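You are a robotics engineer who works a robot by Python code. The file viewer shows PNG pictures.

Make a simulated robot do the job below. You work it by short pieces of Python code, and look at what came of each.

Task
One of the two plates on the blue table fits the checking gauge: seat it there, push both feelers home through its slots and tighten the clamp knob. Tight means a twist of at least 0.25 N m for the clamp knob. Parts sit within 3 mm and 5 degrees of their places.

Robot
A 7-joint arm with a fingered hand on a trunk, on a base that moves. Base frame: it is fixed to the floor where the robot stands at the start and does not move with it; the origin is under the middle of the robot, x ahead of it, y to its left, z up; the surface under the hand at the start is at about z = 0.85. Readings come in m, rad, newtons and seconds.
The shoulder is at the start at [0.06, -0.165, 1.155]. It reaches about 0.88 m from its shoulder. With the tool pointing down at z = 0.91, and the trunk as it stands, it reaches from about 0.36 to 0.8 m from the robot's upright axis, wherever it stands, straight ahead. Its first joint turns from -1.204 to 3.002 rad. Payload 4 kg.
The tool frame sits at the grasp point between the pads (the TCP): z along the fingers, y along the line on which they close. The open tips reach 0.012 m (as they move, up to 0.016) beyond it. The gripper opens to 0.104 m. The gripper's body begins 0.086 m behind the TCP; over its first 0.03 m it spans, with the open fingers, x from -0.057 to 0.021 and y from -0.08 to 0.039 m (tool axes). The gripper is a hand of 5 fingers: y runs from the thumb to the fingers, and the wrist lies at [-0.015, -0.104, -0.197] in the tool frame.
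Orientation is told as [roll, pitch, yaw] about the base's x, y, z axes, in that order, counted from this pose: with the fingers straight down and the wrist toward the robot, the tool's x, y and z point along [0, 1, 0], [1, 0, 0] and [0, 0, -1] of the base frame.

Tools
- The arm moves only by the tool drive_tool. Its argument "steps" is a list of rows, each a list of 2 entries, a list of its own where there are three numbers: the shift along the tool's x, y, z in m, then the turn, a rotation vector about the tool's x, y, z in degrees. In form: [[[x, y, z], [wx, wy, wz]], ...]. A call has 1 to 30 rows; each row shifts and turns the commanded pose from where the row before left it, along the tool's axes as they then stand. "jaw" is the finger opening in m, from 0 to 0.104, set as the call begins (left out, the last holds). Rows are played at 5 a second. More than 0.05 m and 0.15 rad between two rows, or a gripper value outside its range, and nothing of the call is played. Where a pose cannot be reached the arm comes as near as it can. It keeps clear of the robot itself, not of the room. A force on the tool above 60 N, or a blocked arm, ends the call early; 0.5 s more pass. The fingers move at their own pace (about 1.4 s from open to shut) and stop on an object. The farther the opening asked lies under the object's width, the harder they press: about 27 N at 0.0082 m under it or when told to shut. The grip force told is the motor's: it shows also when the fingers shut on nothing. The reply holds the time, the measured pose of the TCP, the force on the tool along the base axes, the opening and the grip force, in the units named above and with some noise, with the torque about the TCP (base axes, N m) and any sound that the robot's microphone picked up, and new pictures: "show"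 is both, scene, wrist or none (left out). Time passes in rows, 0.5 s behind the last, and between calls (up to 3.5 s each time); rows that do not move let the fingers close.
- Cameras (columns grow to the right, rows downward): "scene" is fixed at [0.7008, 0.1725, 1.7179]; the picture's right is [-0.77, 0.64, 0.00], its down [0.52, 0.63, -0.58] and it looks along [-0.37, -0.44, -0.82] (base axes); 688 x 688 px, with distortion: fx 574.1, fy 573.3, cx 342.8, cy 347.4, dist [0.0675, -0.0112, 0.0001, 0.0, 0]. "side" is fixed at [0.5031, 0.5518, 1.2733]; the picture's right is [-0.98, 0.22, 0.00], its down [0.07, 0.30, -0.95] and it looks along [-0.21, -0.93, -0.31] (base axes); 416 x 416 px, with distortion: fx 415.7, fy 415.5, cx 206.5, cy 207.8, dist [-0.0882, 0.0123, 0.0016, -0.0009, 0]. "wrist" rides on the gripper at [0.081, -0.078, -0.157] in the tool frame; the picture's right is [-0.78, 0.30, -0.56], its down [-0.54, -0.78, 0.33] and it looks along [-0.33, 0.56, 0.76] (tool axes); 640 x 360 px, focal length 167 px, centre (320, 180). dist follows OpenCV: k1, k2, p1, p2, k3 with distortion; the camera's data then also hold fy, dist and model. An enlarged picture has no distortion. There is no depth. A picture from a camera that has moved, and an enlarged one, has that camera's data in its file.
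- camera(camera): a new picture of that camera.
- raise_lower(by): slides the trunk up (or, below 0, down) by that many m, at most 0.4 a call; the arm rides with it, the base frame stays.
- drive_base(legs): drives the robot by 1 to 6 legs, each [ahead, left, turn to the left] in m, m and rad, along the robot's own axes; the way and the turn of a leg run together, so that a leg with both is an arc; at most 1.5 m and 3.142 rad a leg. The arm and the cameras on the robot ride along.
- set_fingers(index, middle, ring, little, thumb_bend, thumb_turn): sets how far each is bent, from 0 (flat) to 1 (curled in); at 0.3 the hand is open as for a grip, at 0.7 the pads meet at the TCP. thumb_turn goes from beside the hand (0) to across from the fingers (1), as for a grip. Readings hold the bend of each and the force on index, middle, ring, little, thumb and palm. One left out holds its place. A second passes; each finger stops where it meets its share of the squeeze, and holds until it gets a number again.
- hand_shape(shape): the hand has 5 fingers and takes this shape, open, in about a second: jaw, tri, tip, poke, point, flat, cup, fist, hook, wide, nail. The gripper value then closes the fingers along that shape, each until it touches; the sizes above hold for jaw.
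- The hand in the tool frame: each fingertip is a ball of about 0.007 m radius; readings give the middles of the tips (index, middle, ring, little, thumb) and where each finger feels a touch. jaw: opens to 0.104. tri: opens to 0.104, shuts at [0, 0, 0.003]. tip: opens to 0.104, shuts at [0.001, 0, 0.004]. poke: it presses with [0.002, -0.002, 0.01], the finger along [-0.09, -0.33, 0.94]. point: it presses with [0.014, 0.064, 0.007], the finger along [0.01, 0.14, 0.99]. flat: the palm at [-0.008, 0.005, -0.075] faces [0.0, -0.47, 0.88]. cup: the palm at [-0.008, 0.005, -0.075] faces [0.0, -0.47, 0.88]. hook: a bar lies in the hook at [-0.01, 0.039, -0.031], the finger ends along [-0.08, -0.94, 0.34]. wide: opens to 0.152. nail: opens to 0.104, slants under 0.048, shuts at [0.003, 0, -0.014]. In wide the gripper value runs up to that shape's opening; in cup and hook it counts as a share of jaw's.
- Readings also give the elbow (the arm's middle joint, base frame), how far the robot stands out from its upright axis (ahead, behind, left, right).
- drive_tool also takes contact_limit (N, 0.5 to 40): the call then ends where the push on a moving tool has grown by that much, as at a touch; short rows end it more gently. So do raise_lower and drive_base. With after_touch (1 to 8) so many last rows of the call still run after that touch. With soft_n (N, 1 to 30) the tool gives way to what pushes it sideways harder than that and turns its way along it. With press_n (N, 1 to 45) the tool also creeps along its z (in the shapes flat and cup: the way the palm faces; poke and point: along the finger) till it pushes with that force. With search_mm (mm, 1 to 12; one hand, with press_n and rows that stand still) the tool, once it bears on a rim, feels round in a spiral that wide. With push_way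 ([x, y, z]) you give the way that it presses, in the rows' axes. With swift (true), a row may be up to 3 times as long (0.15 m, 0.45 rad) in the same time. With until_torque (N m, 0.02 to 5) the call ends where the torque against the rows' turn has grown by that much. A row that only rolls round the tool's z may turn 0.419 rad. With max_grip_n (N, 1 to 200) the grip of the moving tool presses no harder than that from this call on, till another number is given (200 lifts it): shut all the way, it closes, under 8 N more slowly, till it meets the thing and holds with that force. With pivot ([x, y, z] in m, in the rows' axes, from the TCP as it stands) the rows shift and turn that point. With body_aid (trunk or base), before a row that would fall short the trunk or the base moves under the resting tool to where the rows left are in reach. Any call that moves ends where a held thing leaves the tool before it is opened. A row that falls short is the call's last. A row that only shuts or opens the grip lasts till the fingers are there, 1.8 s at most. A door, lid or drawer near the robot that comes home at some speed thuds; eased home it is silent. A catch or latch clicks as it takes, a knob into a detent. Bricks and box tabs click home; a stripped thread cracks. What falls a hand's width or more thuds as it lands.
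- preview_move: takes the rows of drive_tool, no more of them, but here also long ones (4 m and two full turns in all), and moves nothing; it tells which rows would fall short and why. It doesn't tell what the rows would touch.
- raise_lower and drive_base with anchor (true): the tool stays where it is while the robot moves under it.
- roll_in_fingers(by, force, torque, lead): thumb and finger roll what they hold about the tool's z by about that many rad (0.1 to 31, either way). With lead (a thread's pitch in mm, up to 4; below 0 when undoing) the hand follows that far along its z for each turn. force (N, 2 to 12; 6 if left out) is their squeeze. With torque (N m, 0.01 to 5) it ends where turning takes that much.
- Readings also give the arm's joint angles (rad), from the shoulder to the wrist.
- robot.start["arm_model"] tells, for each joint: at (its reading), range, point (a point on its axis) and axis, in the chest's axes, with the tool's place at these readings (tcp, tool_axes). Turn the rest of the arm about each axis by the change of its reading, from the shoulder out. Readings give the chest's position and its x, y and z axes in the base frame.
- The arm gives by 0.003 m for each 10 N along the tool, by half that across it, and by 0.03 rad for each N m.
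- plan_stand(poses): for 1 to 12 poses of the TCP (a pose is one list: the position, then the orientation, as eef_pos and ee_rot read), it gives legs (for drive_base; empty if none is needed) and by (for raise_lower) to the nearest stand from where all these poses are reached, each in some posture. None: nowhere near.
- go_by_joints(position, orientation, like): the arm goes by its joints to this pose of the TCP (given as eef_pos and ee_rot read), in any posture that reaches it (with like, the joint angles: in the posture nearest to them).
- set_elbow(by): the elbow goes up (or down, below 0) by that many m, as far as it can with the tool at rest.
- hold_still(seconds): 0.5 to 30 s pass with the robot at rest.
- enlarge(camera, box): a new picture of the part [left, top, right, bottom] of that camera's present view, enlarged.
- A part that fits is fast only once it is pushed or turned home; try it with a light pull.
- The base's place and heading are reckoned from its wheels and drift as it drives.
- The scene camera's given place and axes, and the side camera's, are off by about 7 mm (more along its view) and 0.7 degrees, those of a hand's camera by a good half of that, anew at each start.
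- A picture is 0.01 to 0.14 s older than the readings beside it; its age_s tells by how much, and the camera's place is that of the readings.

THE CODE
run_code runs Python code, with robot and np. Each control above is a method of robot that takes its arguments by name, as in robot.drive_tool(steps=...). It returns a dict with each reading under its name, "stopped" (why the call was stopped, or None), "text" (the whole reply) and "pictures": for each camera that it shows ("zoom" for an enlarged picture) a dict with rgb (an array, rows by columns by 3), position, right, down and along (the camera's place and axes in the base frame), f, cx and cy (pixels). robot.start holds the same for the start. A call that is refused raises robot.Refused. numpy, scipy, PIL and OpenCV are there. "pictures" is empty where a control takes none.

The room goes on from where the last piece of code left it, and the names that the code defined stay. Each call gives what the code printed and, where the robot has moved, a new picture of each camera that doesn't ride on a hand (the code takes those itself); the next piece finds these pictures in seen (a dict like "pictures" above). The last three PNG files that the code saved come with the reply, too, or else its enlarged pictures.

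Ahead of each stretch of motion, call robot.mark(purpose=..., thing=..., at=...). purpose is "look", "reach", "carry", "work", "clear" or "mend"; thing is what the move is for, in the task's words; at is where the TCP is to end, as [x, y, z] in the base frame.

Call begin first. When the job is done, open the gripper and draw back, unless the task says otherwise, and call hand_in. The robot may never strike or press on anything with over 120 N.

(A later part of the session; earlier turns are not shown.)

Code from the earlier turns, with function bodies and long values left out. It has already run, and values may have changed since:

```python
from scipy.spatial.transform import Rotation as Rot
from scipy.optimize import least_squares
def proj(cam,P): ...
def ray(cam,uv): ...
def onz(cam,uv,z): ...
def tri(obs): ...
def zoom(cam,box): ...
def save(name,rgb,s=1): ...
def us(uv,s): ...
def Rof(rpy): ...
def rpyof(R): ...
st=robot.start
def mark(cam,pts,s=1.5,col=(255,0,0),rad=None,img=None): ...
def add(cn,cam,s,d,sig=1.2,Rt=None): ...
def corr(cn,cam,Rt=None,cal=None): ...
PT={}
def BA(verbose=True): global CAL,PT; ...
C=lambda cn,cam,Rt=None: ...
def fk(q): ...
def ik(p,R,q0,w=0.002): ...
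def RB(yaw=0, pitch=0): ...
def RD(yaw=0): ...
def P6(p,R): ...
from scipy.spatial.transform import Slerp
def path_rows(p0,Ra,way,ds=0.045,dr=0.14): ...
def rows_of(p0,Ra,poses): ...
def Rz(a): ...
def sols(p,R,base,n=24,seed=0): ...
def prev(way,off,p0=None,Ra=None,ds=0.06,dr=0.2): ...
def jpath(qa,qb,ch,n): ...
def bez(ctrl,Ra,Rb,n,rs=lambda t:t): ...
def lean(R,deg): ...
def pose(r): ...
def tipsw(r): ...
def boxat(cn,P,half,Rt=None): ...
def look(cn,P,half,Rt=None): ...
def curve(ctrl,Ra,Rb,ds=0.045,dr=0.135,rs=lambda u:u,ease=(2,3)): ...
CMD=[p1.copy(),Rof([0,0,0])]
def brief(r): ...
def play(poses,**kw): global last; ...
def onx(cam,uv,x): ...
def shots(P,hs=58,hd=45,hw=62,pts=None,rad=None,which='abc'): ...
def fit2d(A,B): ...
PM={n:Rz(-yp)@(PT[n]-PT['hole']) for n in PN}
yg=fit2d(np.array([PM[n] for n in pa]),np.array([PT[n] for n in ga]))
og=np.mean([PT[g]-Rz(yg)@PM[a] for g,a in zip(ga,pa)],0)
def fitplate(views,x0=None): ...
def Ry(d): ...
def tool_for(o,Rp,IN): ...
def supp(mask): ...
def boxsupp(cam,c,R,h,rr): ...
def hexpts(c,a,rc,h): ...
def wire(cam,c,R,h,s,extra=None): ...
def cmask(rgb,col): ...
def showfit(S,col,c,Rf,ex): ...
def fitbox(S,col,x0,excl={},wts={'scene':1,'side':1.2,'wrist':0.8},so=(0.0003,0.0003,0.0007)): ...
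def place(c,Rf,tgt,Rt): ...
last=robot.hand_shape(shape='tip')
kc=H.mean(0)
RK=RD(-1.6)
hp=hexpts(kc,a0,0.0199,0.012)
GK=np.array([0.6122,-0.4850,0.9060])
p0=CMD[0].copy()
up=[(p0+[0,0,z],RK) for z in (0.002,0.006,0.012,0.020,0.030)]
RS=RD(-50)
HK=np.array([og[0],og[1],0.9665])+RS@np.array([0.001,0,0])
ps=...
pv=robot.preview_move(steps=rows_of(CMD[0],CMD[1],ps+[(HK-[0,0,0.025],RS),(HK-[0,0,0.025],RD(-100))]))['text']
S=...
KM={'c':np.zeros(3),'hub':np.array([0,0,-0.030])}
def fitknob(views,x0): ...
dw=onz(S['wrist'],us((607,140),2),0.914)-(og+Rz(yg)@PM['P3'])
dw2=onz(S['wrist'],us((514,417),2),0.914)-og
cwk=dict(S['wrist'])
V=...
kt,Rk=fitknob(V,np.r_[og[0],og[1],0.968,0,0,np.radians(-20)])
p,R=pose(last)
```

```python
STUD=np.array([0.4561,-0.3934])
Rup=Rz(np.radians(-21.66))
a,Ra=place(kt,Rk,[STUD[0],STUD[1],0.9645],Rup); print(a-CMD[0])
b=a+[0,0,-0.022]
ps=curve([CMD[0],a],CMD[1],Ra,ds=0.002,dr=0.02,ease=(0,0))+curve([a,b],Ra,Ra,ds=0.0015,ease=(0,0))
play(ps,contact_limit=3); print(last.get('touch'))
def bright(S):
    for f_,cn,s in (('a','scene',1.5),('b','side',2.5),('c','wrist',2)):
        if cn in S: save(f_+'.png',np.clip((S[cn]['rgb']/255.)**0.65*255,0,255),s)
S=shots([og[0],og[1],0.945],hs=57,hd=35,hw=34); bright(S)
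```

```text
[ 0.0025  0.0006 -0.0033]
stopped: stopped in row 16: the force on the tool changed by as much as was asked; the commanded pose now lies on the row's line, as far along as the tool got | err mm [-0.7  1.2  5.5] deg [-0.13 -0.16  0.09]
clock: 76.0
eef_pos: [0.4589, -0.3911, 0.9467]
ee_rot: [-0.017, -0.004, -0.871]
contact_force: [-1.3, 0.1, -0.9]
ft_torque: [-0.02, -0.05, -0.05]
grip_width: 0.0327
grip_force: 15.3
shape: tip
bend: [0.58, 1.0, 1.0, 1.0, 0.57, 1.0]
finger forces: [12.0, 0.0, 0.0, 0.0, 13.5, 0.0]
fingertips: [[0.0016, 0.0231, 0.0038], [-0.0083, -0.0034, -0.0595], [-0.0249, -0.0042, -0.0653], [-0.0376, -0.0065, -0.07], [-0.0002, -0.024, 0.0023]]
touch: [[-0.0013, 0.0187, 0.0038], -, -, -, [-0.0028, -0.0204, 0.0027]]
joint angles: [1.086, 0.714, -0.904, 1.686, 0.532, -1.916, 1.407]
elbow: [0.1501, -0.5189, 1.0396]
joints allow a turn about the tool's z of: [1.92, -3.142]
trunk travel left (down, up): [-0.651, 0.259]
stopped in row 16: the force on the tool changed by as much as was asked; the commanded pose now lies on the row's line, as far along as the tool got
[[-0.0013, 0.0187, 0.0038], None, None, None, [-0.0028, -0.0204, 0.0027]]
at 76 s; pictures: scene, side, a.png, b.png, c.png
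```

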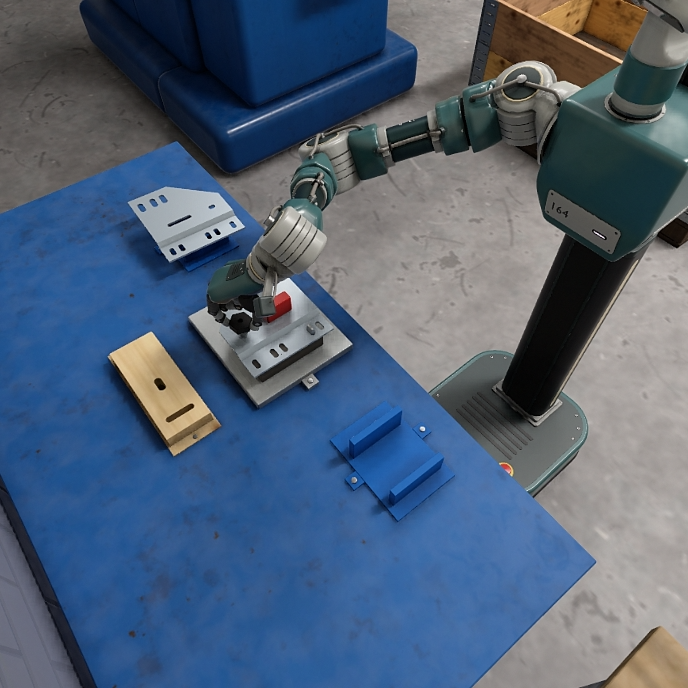

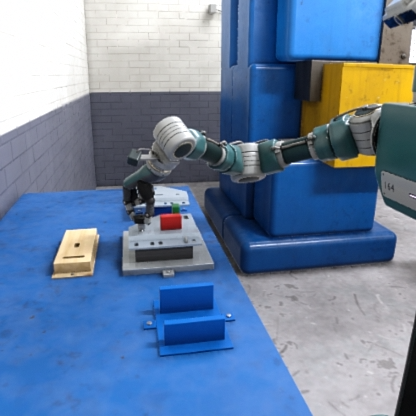

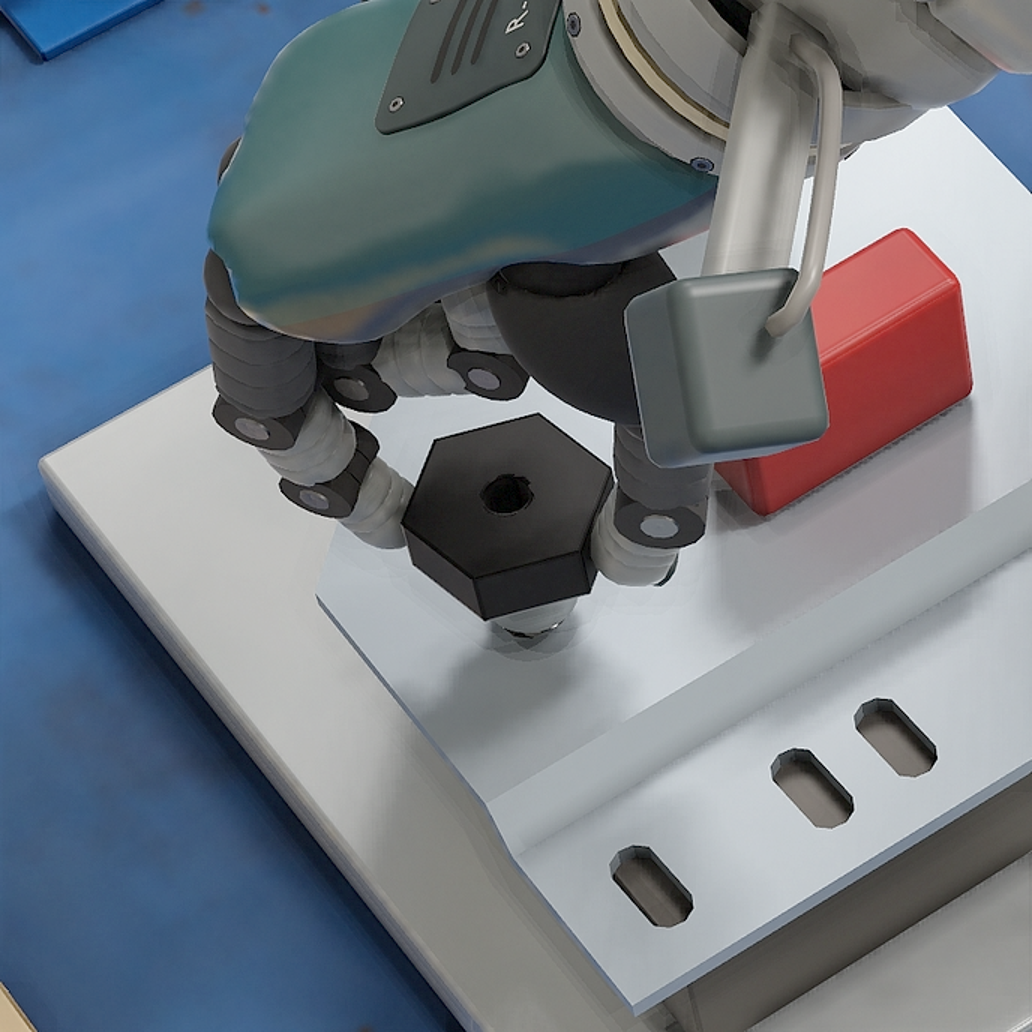

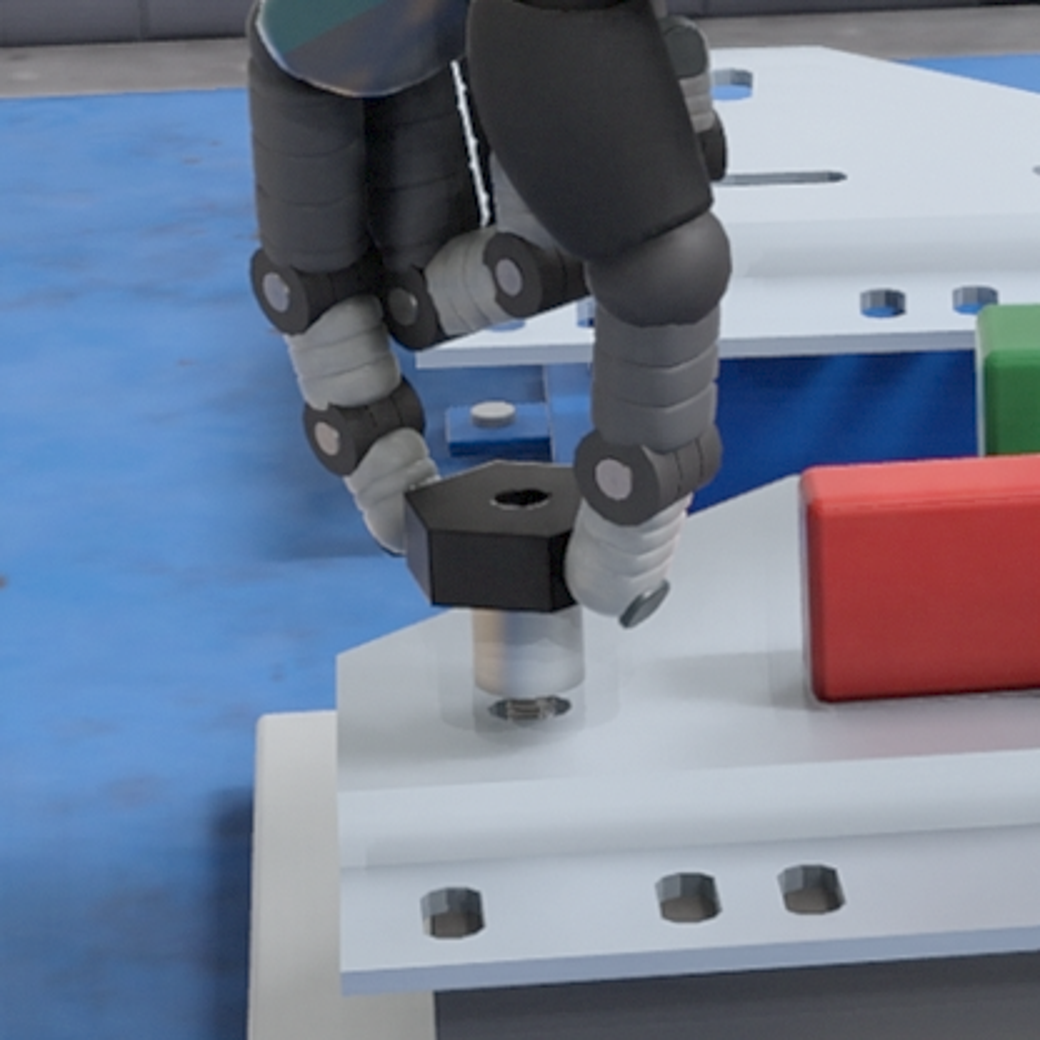

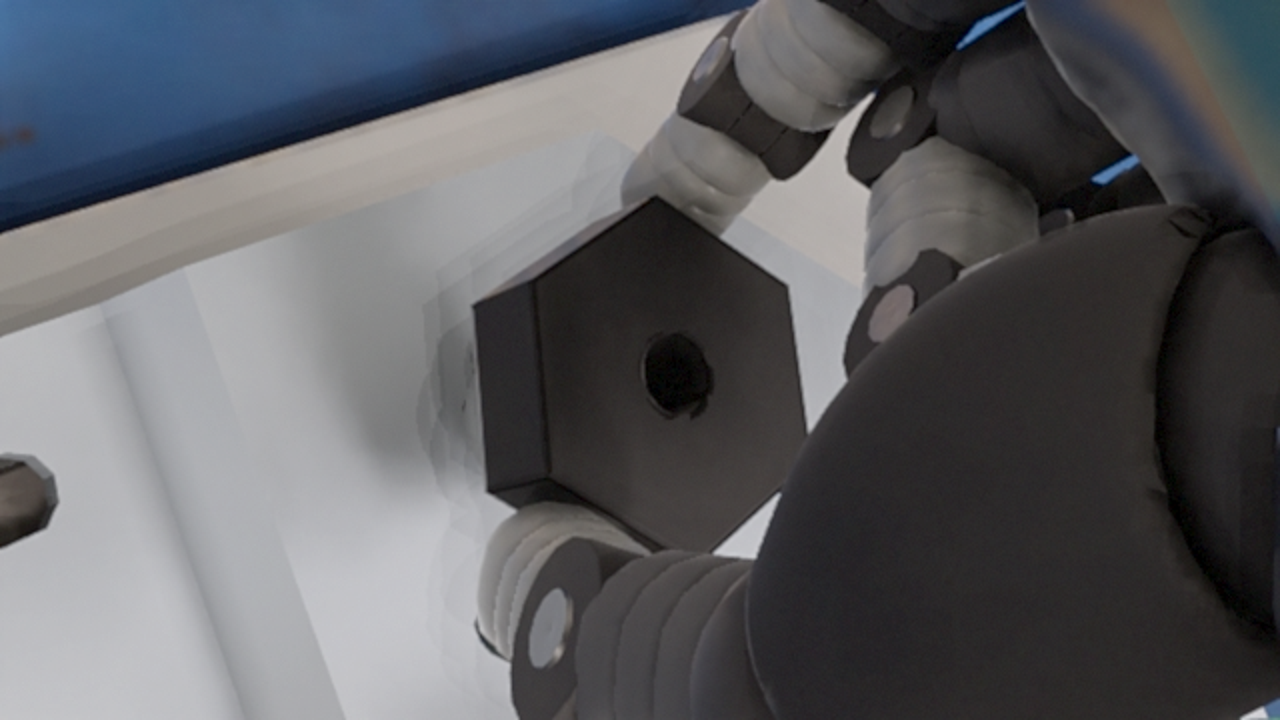

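```python
V=[(S['scene'],1.5,{'t0':(402,522),'t1':(474,577),'t2':(581,551),'t3':(613,472),'t4':(539,413),'t5':(434,440),'b0':(411,563),'b1':(484,620),'b2':(589,593),'c':(507,494)},0),
   (S['side'],2.5,{'t0':(405,492),'t1':(426,528),'t2':(548,537),'t5':(495,461),'b0':(407,563),'b1':(431,604),'b2':(551,612),'c':(521,497),'hub':(528,678)},0)]
kt,Rk=fitknob(V,np.r_[og[0],og[1],0.949,0,0,np.radians(-20)])
p,R=pose(last); print('knob top in tool (fixed cams)',R.T@(kt-p),'clock',last['clock'])
kw,Rw=fitknob([(S['wrist'],2,{'t0':(657,196),'t1':(532,281),'t2':(550,477),'t5':(787,286),'b1':(473,305),'b2':(487,492),'c':(677,376)},0)],np.r_[og[0],og[1],0.949,0,0,np.radians(-20)])
print('knob top in tool (wrist)',R.T@(kw-p))
print('gap',kt[2]-0.030-0.914,'turns',(kt[2]-0.030-0.914)/0.00125)
```

```text
rms 1.4446278262902812 top [ 0.4561 -0.3938  0.9495] tilt,yaw [  0.4144  -0.7062 -21.6365] woff [0. 0. 0.] hub bottom [ 0.4565 -0.3936  0.9195]
knob top in tool (fixed cams) [-0.0039  0.0003 -0.0028] clock 76.0
rms 0.6293476385980626 top [ 0.4543 -0.3925  0.9514] tilt,yaw [  0.8629  -0.358  -21.3884] woff [0. 0. 0.] hub bottom [ 0.4545 -0.392   0.9214]
knob top in tool (wrist) [-0.0045 -0.0019 -0.0047]
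gap 0.005528595140787962 turns 4.4228761126303695
at 76 s; pictures: none, as the robot has not moved
```

```python
p,R=pose(last); CMD[0],CMD[1]=p,R
tg=p+R@np.array([-0.0040,-0.0005,0.0]); tg[2]=p[2]+0.0003
robot.mark(purpose='work',thing='clamp knob',at=[STUD[0],STUD[1],0.941])
play([(p,R),((p+tg)/2,Slerp([0,1],Rot.from_matrix([R,RS]))(0.5).as_matrix()),(tg,RS)],jaw=0.044)
last=robot.roll_in_fingers(by=6.3,force=6,torque=0.15,lead=1.25); print(last['text'])
S=shots([og[0],og[1],0.945],hs=57,hd=35,hw=34); bright(S)
```

```text
stopped: None | err mm [-0.8  0.3  0.6] deg [-0.22  0.26  0.15]
clock: 78.3
eef_pos: [0.4547, -0.393, 0.9476]
ee_rot: [-0.006, 0.0, -0.87]
contact_force: [0.9, 0.1, -0.5]
ft_torque: [-0.02, -0.02, -0.02]
grip_width: 0.0442
grip_force: 0.0
shape: tip
bend: [0.52, 0.93, 0.95, 0.96, 0.53, 1.0]
finger forces: [0.1, 0.1, 0.0, 0.1, 0.1, 0.1]
fingertips: [[0.0, 0.029, 0.0041], [-0.0092, -0.0041, -0.0471], [-0.0244, -0.0074, -0.0552], [-0.0375, -0.0079, -0.0619], [0.0008, -0.0298, 0.0033]]
joint angles: [1.073, 0.73, -0.892, 1.707, 0.539, -1.911, 1.415]
elbow: [0.1476, -0.519, 1.039]
joints allow a turn about the tool's z of: [1.92, -3.316]
trunk travel left (down, up): [-0.651, 0.259]
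clock: 102.9
eef_pos: [0.4547, -0.3925, 0.9464]
ee_rot: [-0.006, 0.0, -0.87]
contact_force: [0.3, 0.1, -0.2]
mean force: [0.2, -0.5, 0.12]
ft_torque: [0.03, 0.01, -0.01]
grip_width: 0.0362
grip_force: 0.2
shape: tip
bend: [0.54, 0.93, 0.95, 0.96, 0.6, 1.0]
finger forces: [0.0, 0.0, 0.0, 0.1, 0.0, 0.0]
fingertips: [[0.0102, 0.0289, 0.0047], [-0.0078, -0.0028, -0.0466], [-0.0247, -0.0064, -0.0545], [-0.0365, -0.0082, -0.0617], [-0.012, -0.0278, 0.0038]]
joint angles: [1.07, 0.73, -0.892, 1.709, 0.538, -1.909, 1.417]
elbow: [0.1449, -0.5213, 1.04]
trunk travel left (down, up): [-0.651, 0.259]
robot x, y, heading: [-0.1502, -0.1392, 0.002]
stands out: [0.653, 0.24, 0.24, 0.464]
chest position: [-0.1483, -0.1444, 1.1563]
chest axes: [[1.0, 0.0006, -0.0028], [-0.0006, 1.0, 0.0028], [0.0028, -0.0028, 1.0]]
fingers rolled: 6.283
strokes: 11
at 103 s; pictures: scene, side, a.png, b.png, c.png
```

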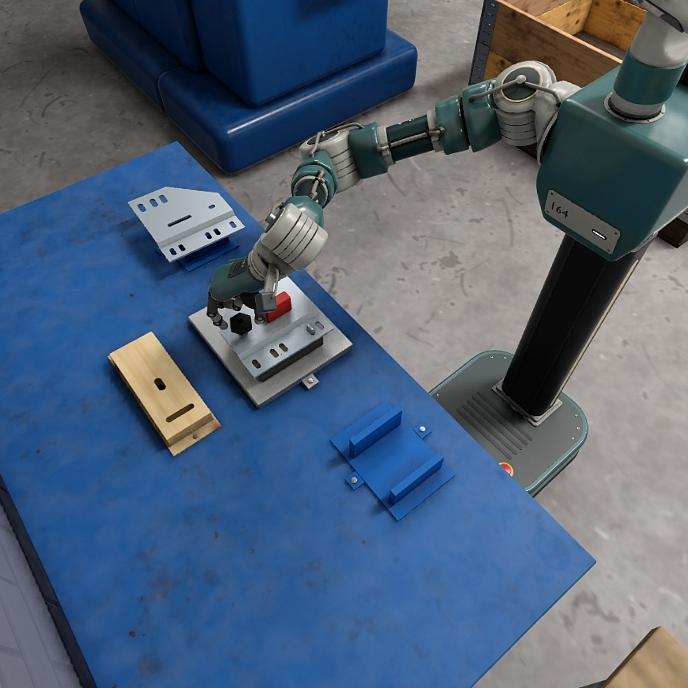

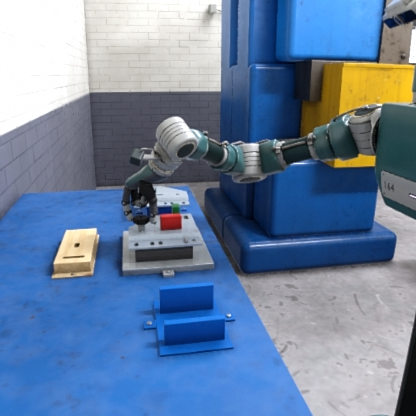

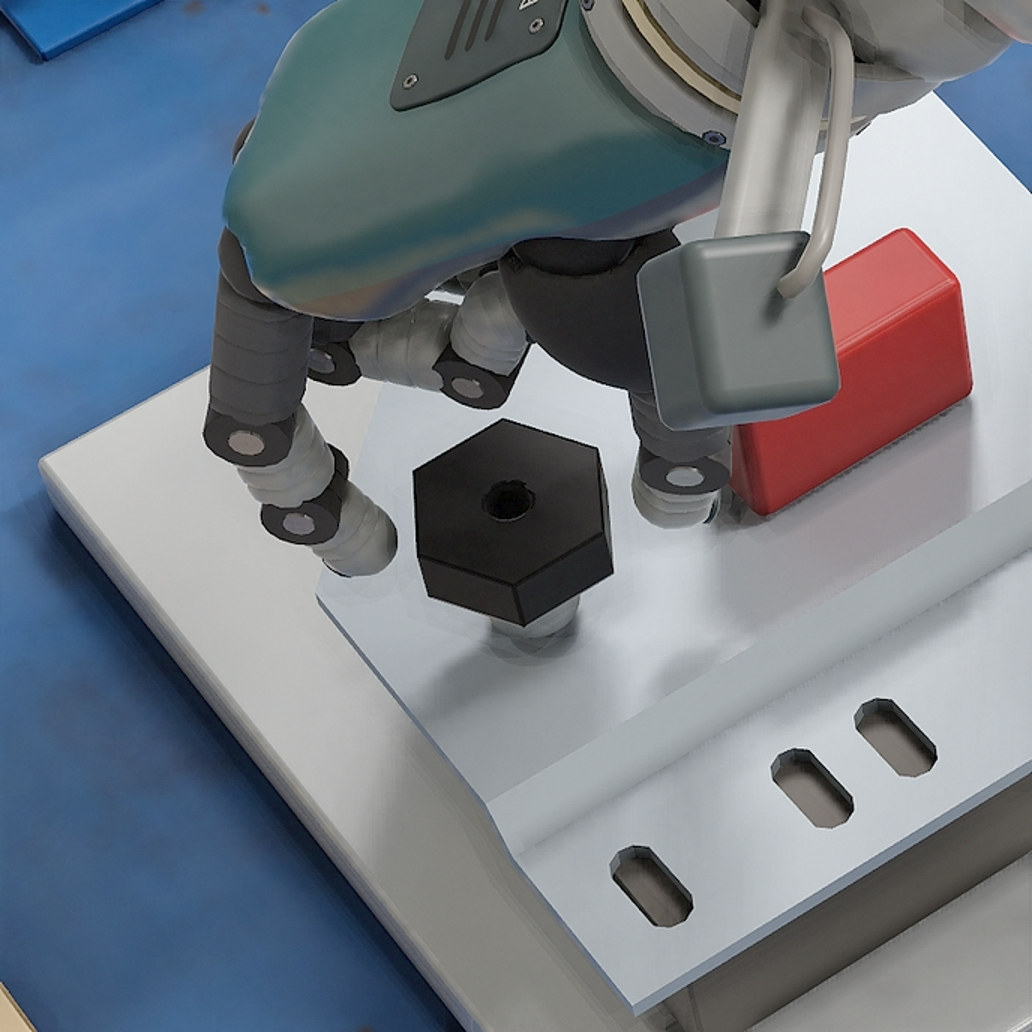

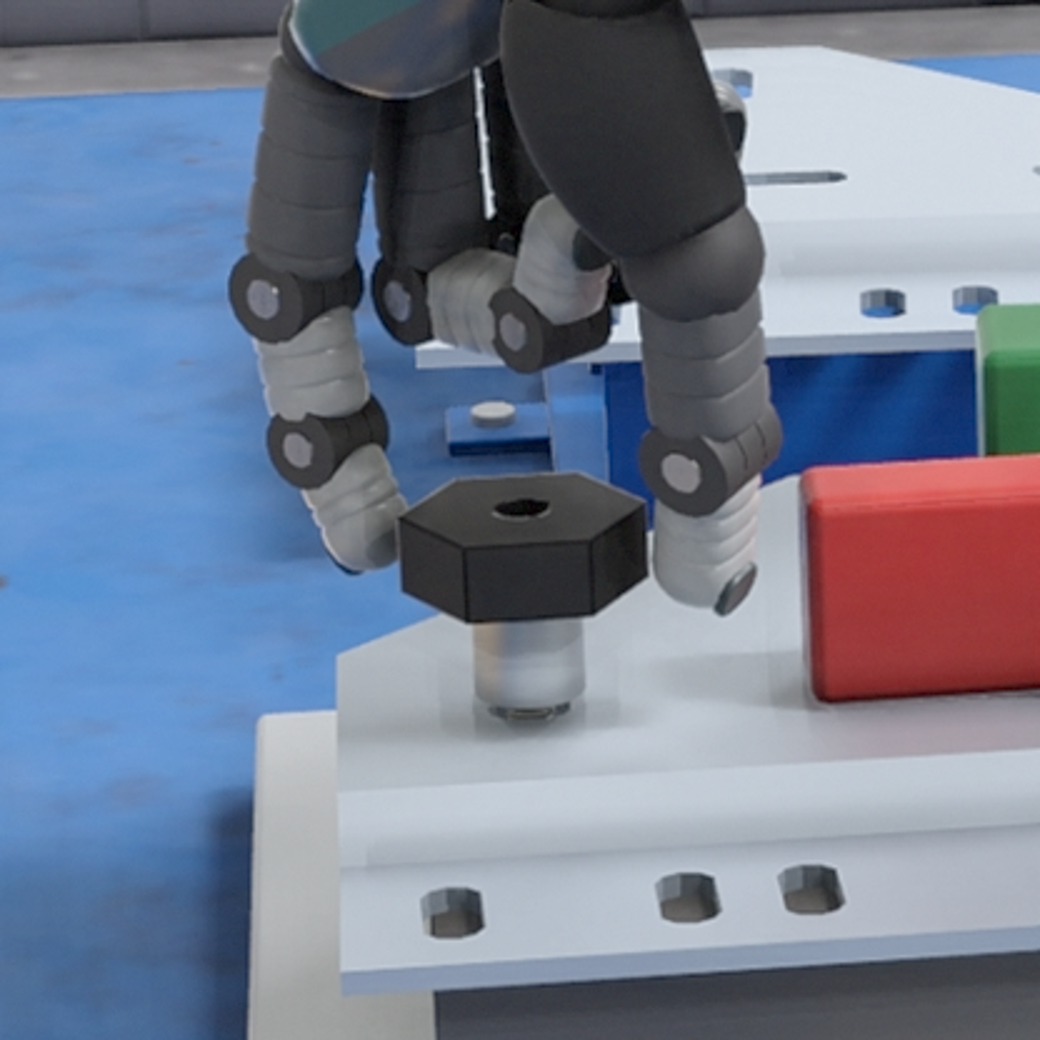

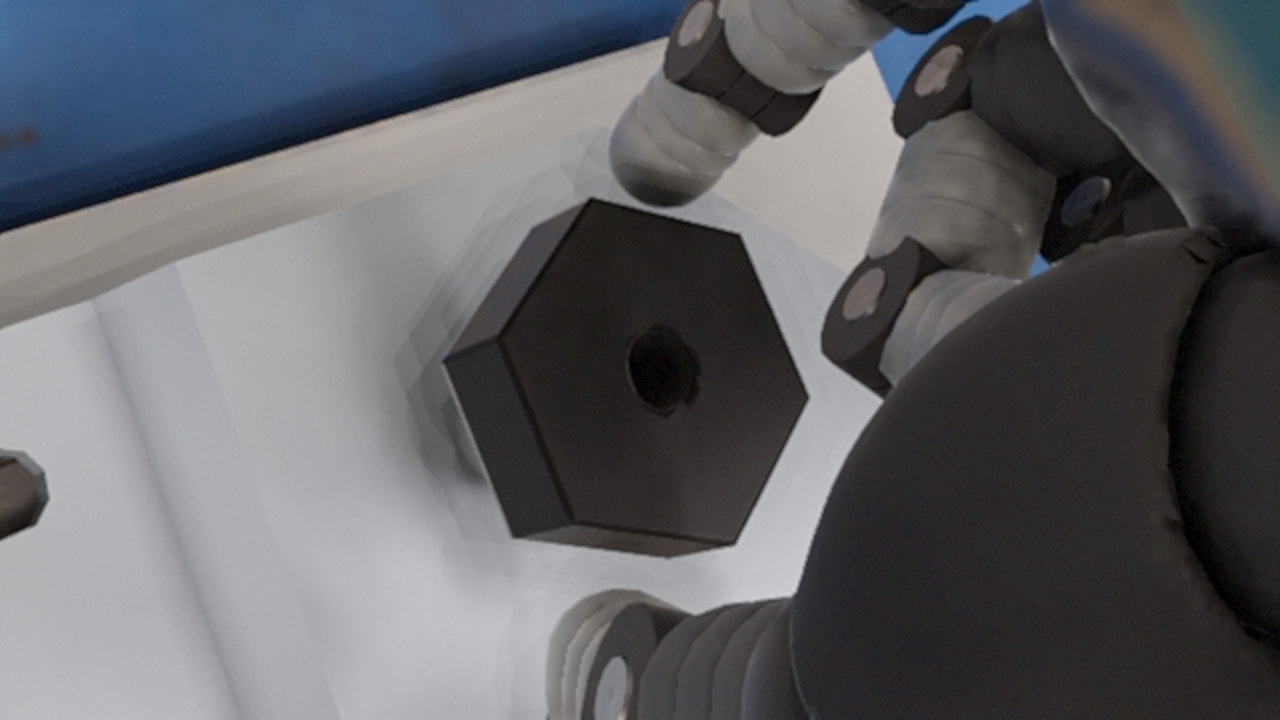

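```python
V=[(S['scene'],1.5,{'t0':(417,555),'t1':(514,585),'t2':(604,531),'t3':(598,448),'t4':(503,418),'t5':(413,471),'b0':(429,596),'b1':(524,626),'b2':(613,573),'c':(509,501)},0),
   (S['side'],2.5,{'t0':(398,517),'t1':(464,547),'t2':(589,541),'t3':(645,502),'t4':(578,474),'t5':(458,479),'b0':(402,590),'b1':(468,622),'b2':(592,616),'b3':(648,575),'c':(522,508)},0)]
kt,Rk=fitknob(V,np.r_[og[0],og[1],0.947,0,0,0.0]); print('gap',kt[2]-0.944)
last=robot.roll_in_fingers(by=31,force=6,torque=0.4,lead=1.25); print(last['text'])
S=shots([og[0],og[1],0.945],hs=57,hd=35,hw=34); bright(S)
```

```text
rms 1.2151609388015683 top [ 0.4561 -0.3939  0.9477] tilt,yaw [ 0.3807 -0.2149 -1.2716] woff [0. 0. 0.] hub bottom [ 0.4562 -0.3937  0.9177]
gap 0.0036931131828903396
clock: 193.3
eef_pos: [0.4683, -0.3782, 0.9431]
ee_rot: [0.004, -0.005, -0.451]
contact_force: [-0.1, 0.2, 1.1]
mean force: [0.37, 0.67, 0.08]
ft_torque: [0.01, 0.03, -0.03]
grip_width: 0.0678
grip_force: 0.1
shape: tip
bend: [0.44, 0.93, 0.95, 0.96, 0.44, 1.0]
finger forces: [0.0, 0.0, 0.1, 0.0, 0.0, 0.0]
fingertips: [[-0.0005, 0.0408, 0.0034], [-0.0082, -0.004, -0.0479], [-0.0249, -0.0069, -0.0557], [-0.036, -0.0083, -0.0622], [-0.001, -0.0409, 0.0031]]
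joint angles: [1.274, 0.888, -1.213, 1.737, 0.787, -1.504, 1.227]
elbow: [0.1292, -0.5574, 1.0948]
trunk travel left (down, up): [-0.651, 0.259]
robot x, y, heading: [-0.1502, -0.1392, 0.002]
stands out: [0.676, 0.24, 0.24, 0.496]
chest position: [-0.1471, -0.1451, 1.1568]
chest axes: [[1.0, 0.0007, -0.0027], [-0.0007, 1.0, 0.003], [0.0027, -0.003, 1.0]]
fingers rolled: 17.104
strokes: 25
at 193 s; pictures: scene, side, a.png, b.png, c.png
```

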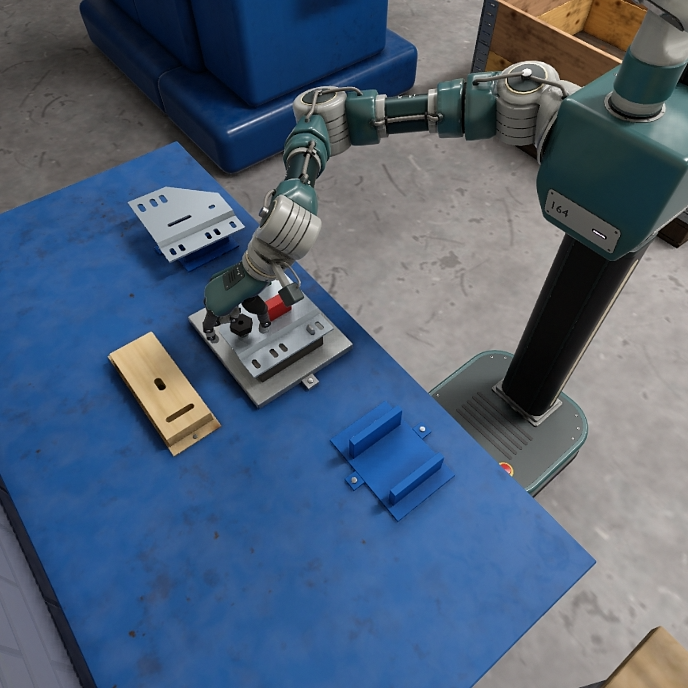

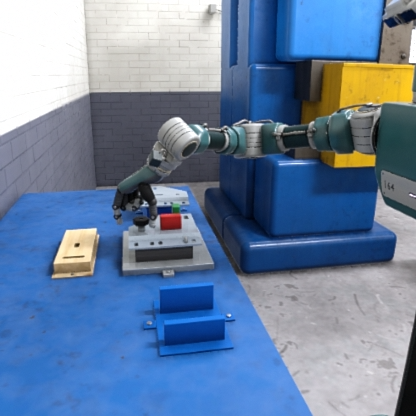

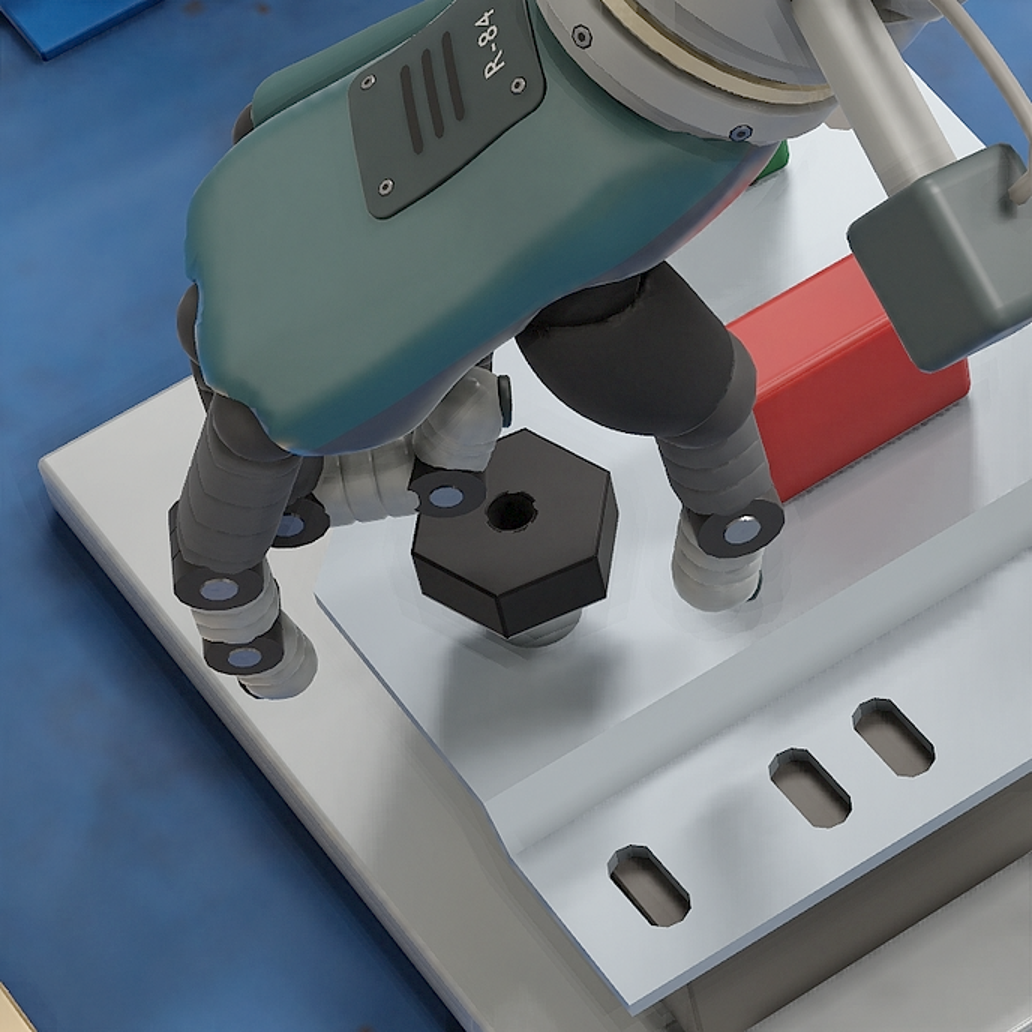

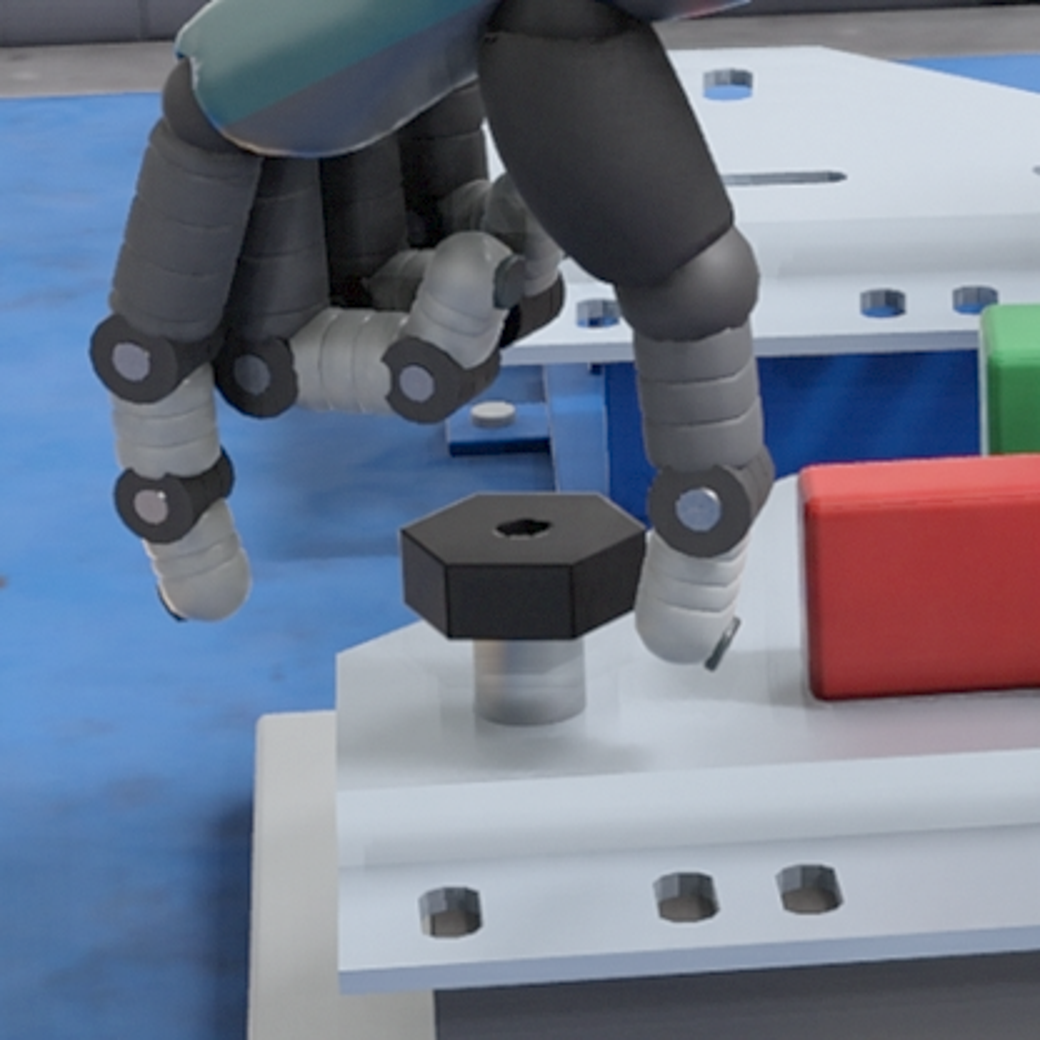

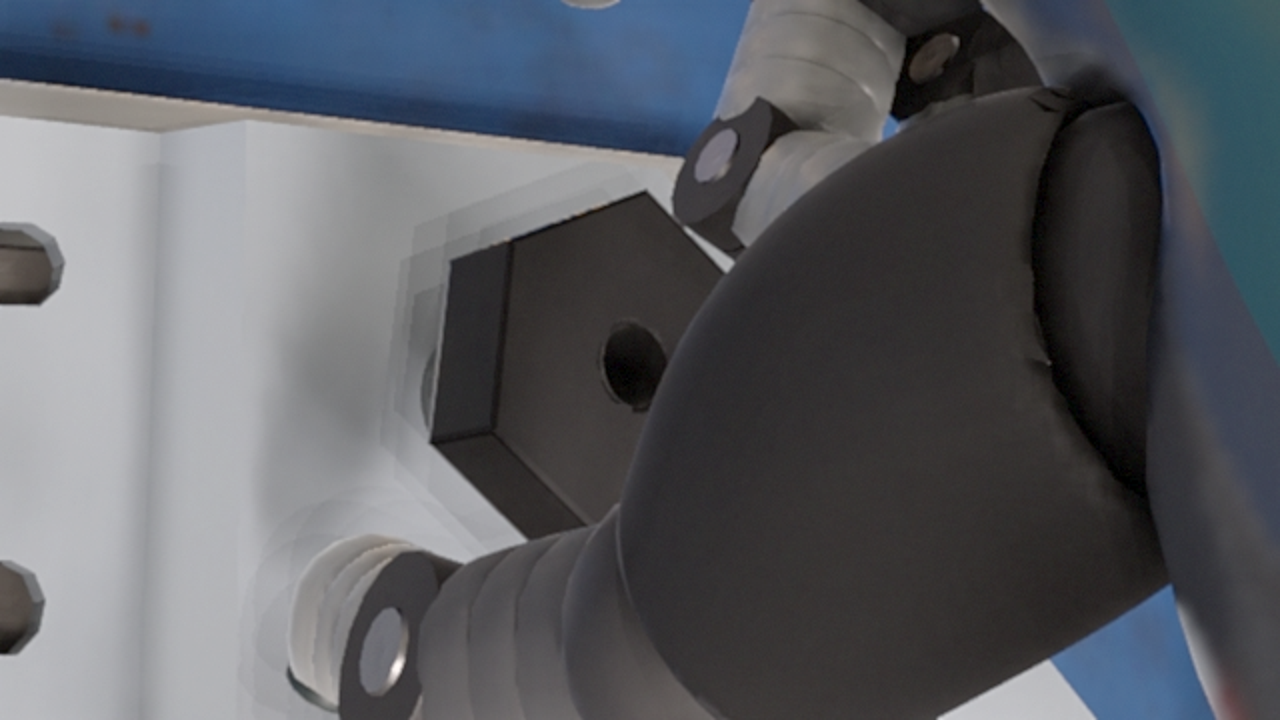

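```python
print('stopped:',last['stopped'],[k for k in last if k not in st])
V=[(S['scene'],1.5,{'t0':(411,552),'t1':(497,595),'t2':(596,554),'t3':(610,472),'t4':(524,429),'b0':(423,593),'b1':(508,638),'b2':(607,597),'c':(511,511)},0),
   (S['side'],2.5,{'t0':(401,530),'t1':(444,563),'t2':(571,565),'t3':(645,528),'t4':(597,493),'t5':(476,493),'b0':(404,603),'b1':(449,639),'b2':(575,639),'c':(523,527)},0)]
kt,Rk=fitknob(V,np.r_[og[0],og[1],0.944,0,0,np.radians(-10)]); print('gap',kt[2]-0.944)
kyaw=np.degrees(np.arctan2(Rk[1,0],Rk[0,0])); print('flat normal',kyaw-30)
dw=onz(S['wrist'],us((633,365),2),kt[2])-kt; print('wrist sees knob off by',dw*1000)
p,R=pose(last); print(np.round((tipsw(last)-kt)*1000,1))
```

```text
stopped: None ['mean force', 'fingers rolled', 'strokes']
rms 1.4550251818801405 top [ 0.4562 -0.3938  0.9446] tilt,yaw [  0.0585   0.3026 -11.5284] woff [0. 0. 0.] hub bottom [ 0.456  -0.3938  0.9146]
gap 0.0005575652618515781
flat normal -41.528415932627986
wrist sees knob off by [-0.7931  0.8944  0.    ]
[[ 48.7  -2.6  -4.7]
 [  4.7   9.9  46.4]
 [ -5.3  -3.9  54.1]
 [-11.4 -13.3  60.6]
 [-25.1  32.5  -4.8]]
at 193 s; pictures: none, as the robot has not moved
```

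```python
CMD[0],CMD[1]=pose(last)
RT=RD(kyaw-30)
AX_=kt+dw*0.6; AX_[2]=0.9418   # knob axis in the arm's own readings
HOV=AX_+[0,0,0.022]
robot.mark(purpose='mend',thing='clamp knob',at=AX_.tolist())
play(curve([CMD[0],CMD[0]+[0,0,0.022],HOV],CMD[1],RT,ds=0.012,dr=0.1,ease=(1,1),rs=lambda u:(u-0.25)/0.75))
last=robot.hand_shape(shape='tri'); brief(last)
S=shots([og[0],og[1],0.95],hs=57,hd=35,hw=40); bright(S)
p,R=pose(last); uv=proj(S['wrist'],kt)[0]; print('knob top px',(uv+.5)*2-.5,'in tool',R.T@(kt-p))
```

```text
stopped: None | err mm [ 1.4 -0.1 -1. ] deg [ 0.09 -0.08  0.1 ]
clock: 194.8
eef_pos: [0.4571, -0.3934, 0.9628]
ee_rot: [0.002, 0.0, -0.723]
contact_force: [-1.3, -0.8, 0.1]
ft_torque: [0.01, 0.01, 0.0]
grip_width: 0.0678
grip_force: 0.0
shape: tip
bend: [0.44, 0.93, 0.95, 0.96, 0.44, 1.0]
finger forces: [0.1, 0.0, 0.1, 0.0, 0.0, 0.1]
fingertips: [[-0.0005, 0.0408, 0.0034], [-0.0082, -0.004, -0.0479], [-0.0249, -0.0069, -0.0557], [-0.036, -0.0083, -0.0622], [-0.001, -0.0409, 0.0031]]
joint angles: [1.3, 0.86, -1.187, 1.738, 0.766, -1.719, 1.435]
elbow: [0.1416, -0.5511, 1.0989]
joints allow a turn about the tool's z of: [2.094, -2.967]
trunk travel left (down, up): [-0.651, 0.259]
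clock: 195.7
eef_pos: [0.4575, -0.3935, 0.963]
ee_rot: [0.0, 0.0, -0.723]
contact_force: [0.1, -0.1, -0.4]
ft_torque: [-0.02, -0.01, -0.02]
grip_width: 0.0954
grip_force: 0.0
shape: tri
bend: [0.32, 0.35, 0.95, 0.96, 0.34, 0.97]
finger forces: [0.1, 0.0, 0.1, 0.0, 0.0, 0.1]
fingertips: [[0.0093, 0.0546, 0.0043], [-0.0095, 0.052, 0.0049], [-0.0249, -0.0069, -0.0557], [-0.036, -0.0083, -0.0622], [0.0001, -0.0589, 0.002]]
joint angles: [1.302, 0.859, -1.187, 1.737, 0.766, -1.719, 1.433]
elbow: [0.1416, -0.5511, 1.0989]
trunk travel left (down, up): [-0.651, 0.259]
knob top px [620.7704 366.3003] in tool [-0.0011 -0.0008  0.0184]
at 198 s; pictures: scene, side, a.png, b.png, c.png
```

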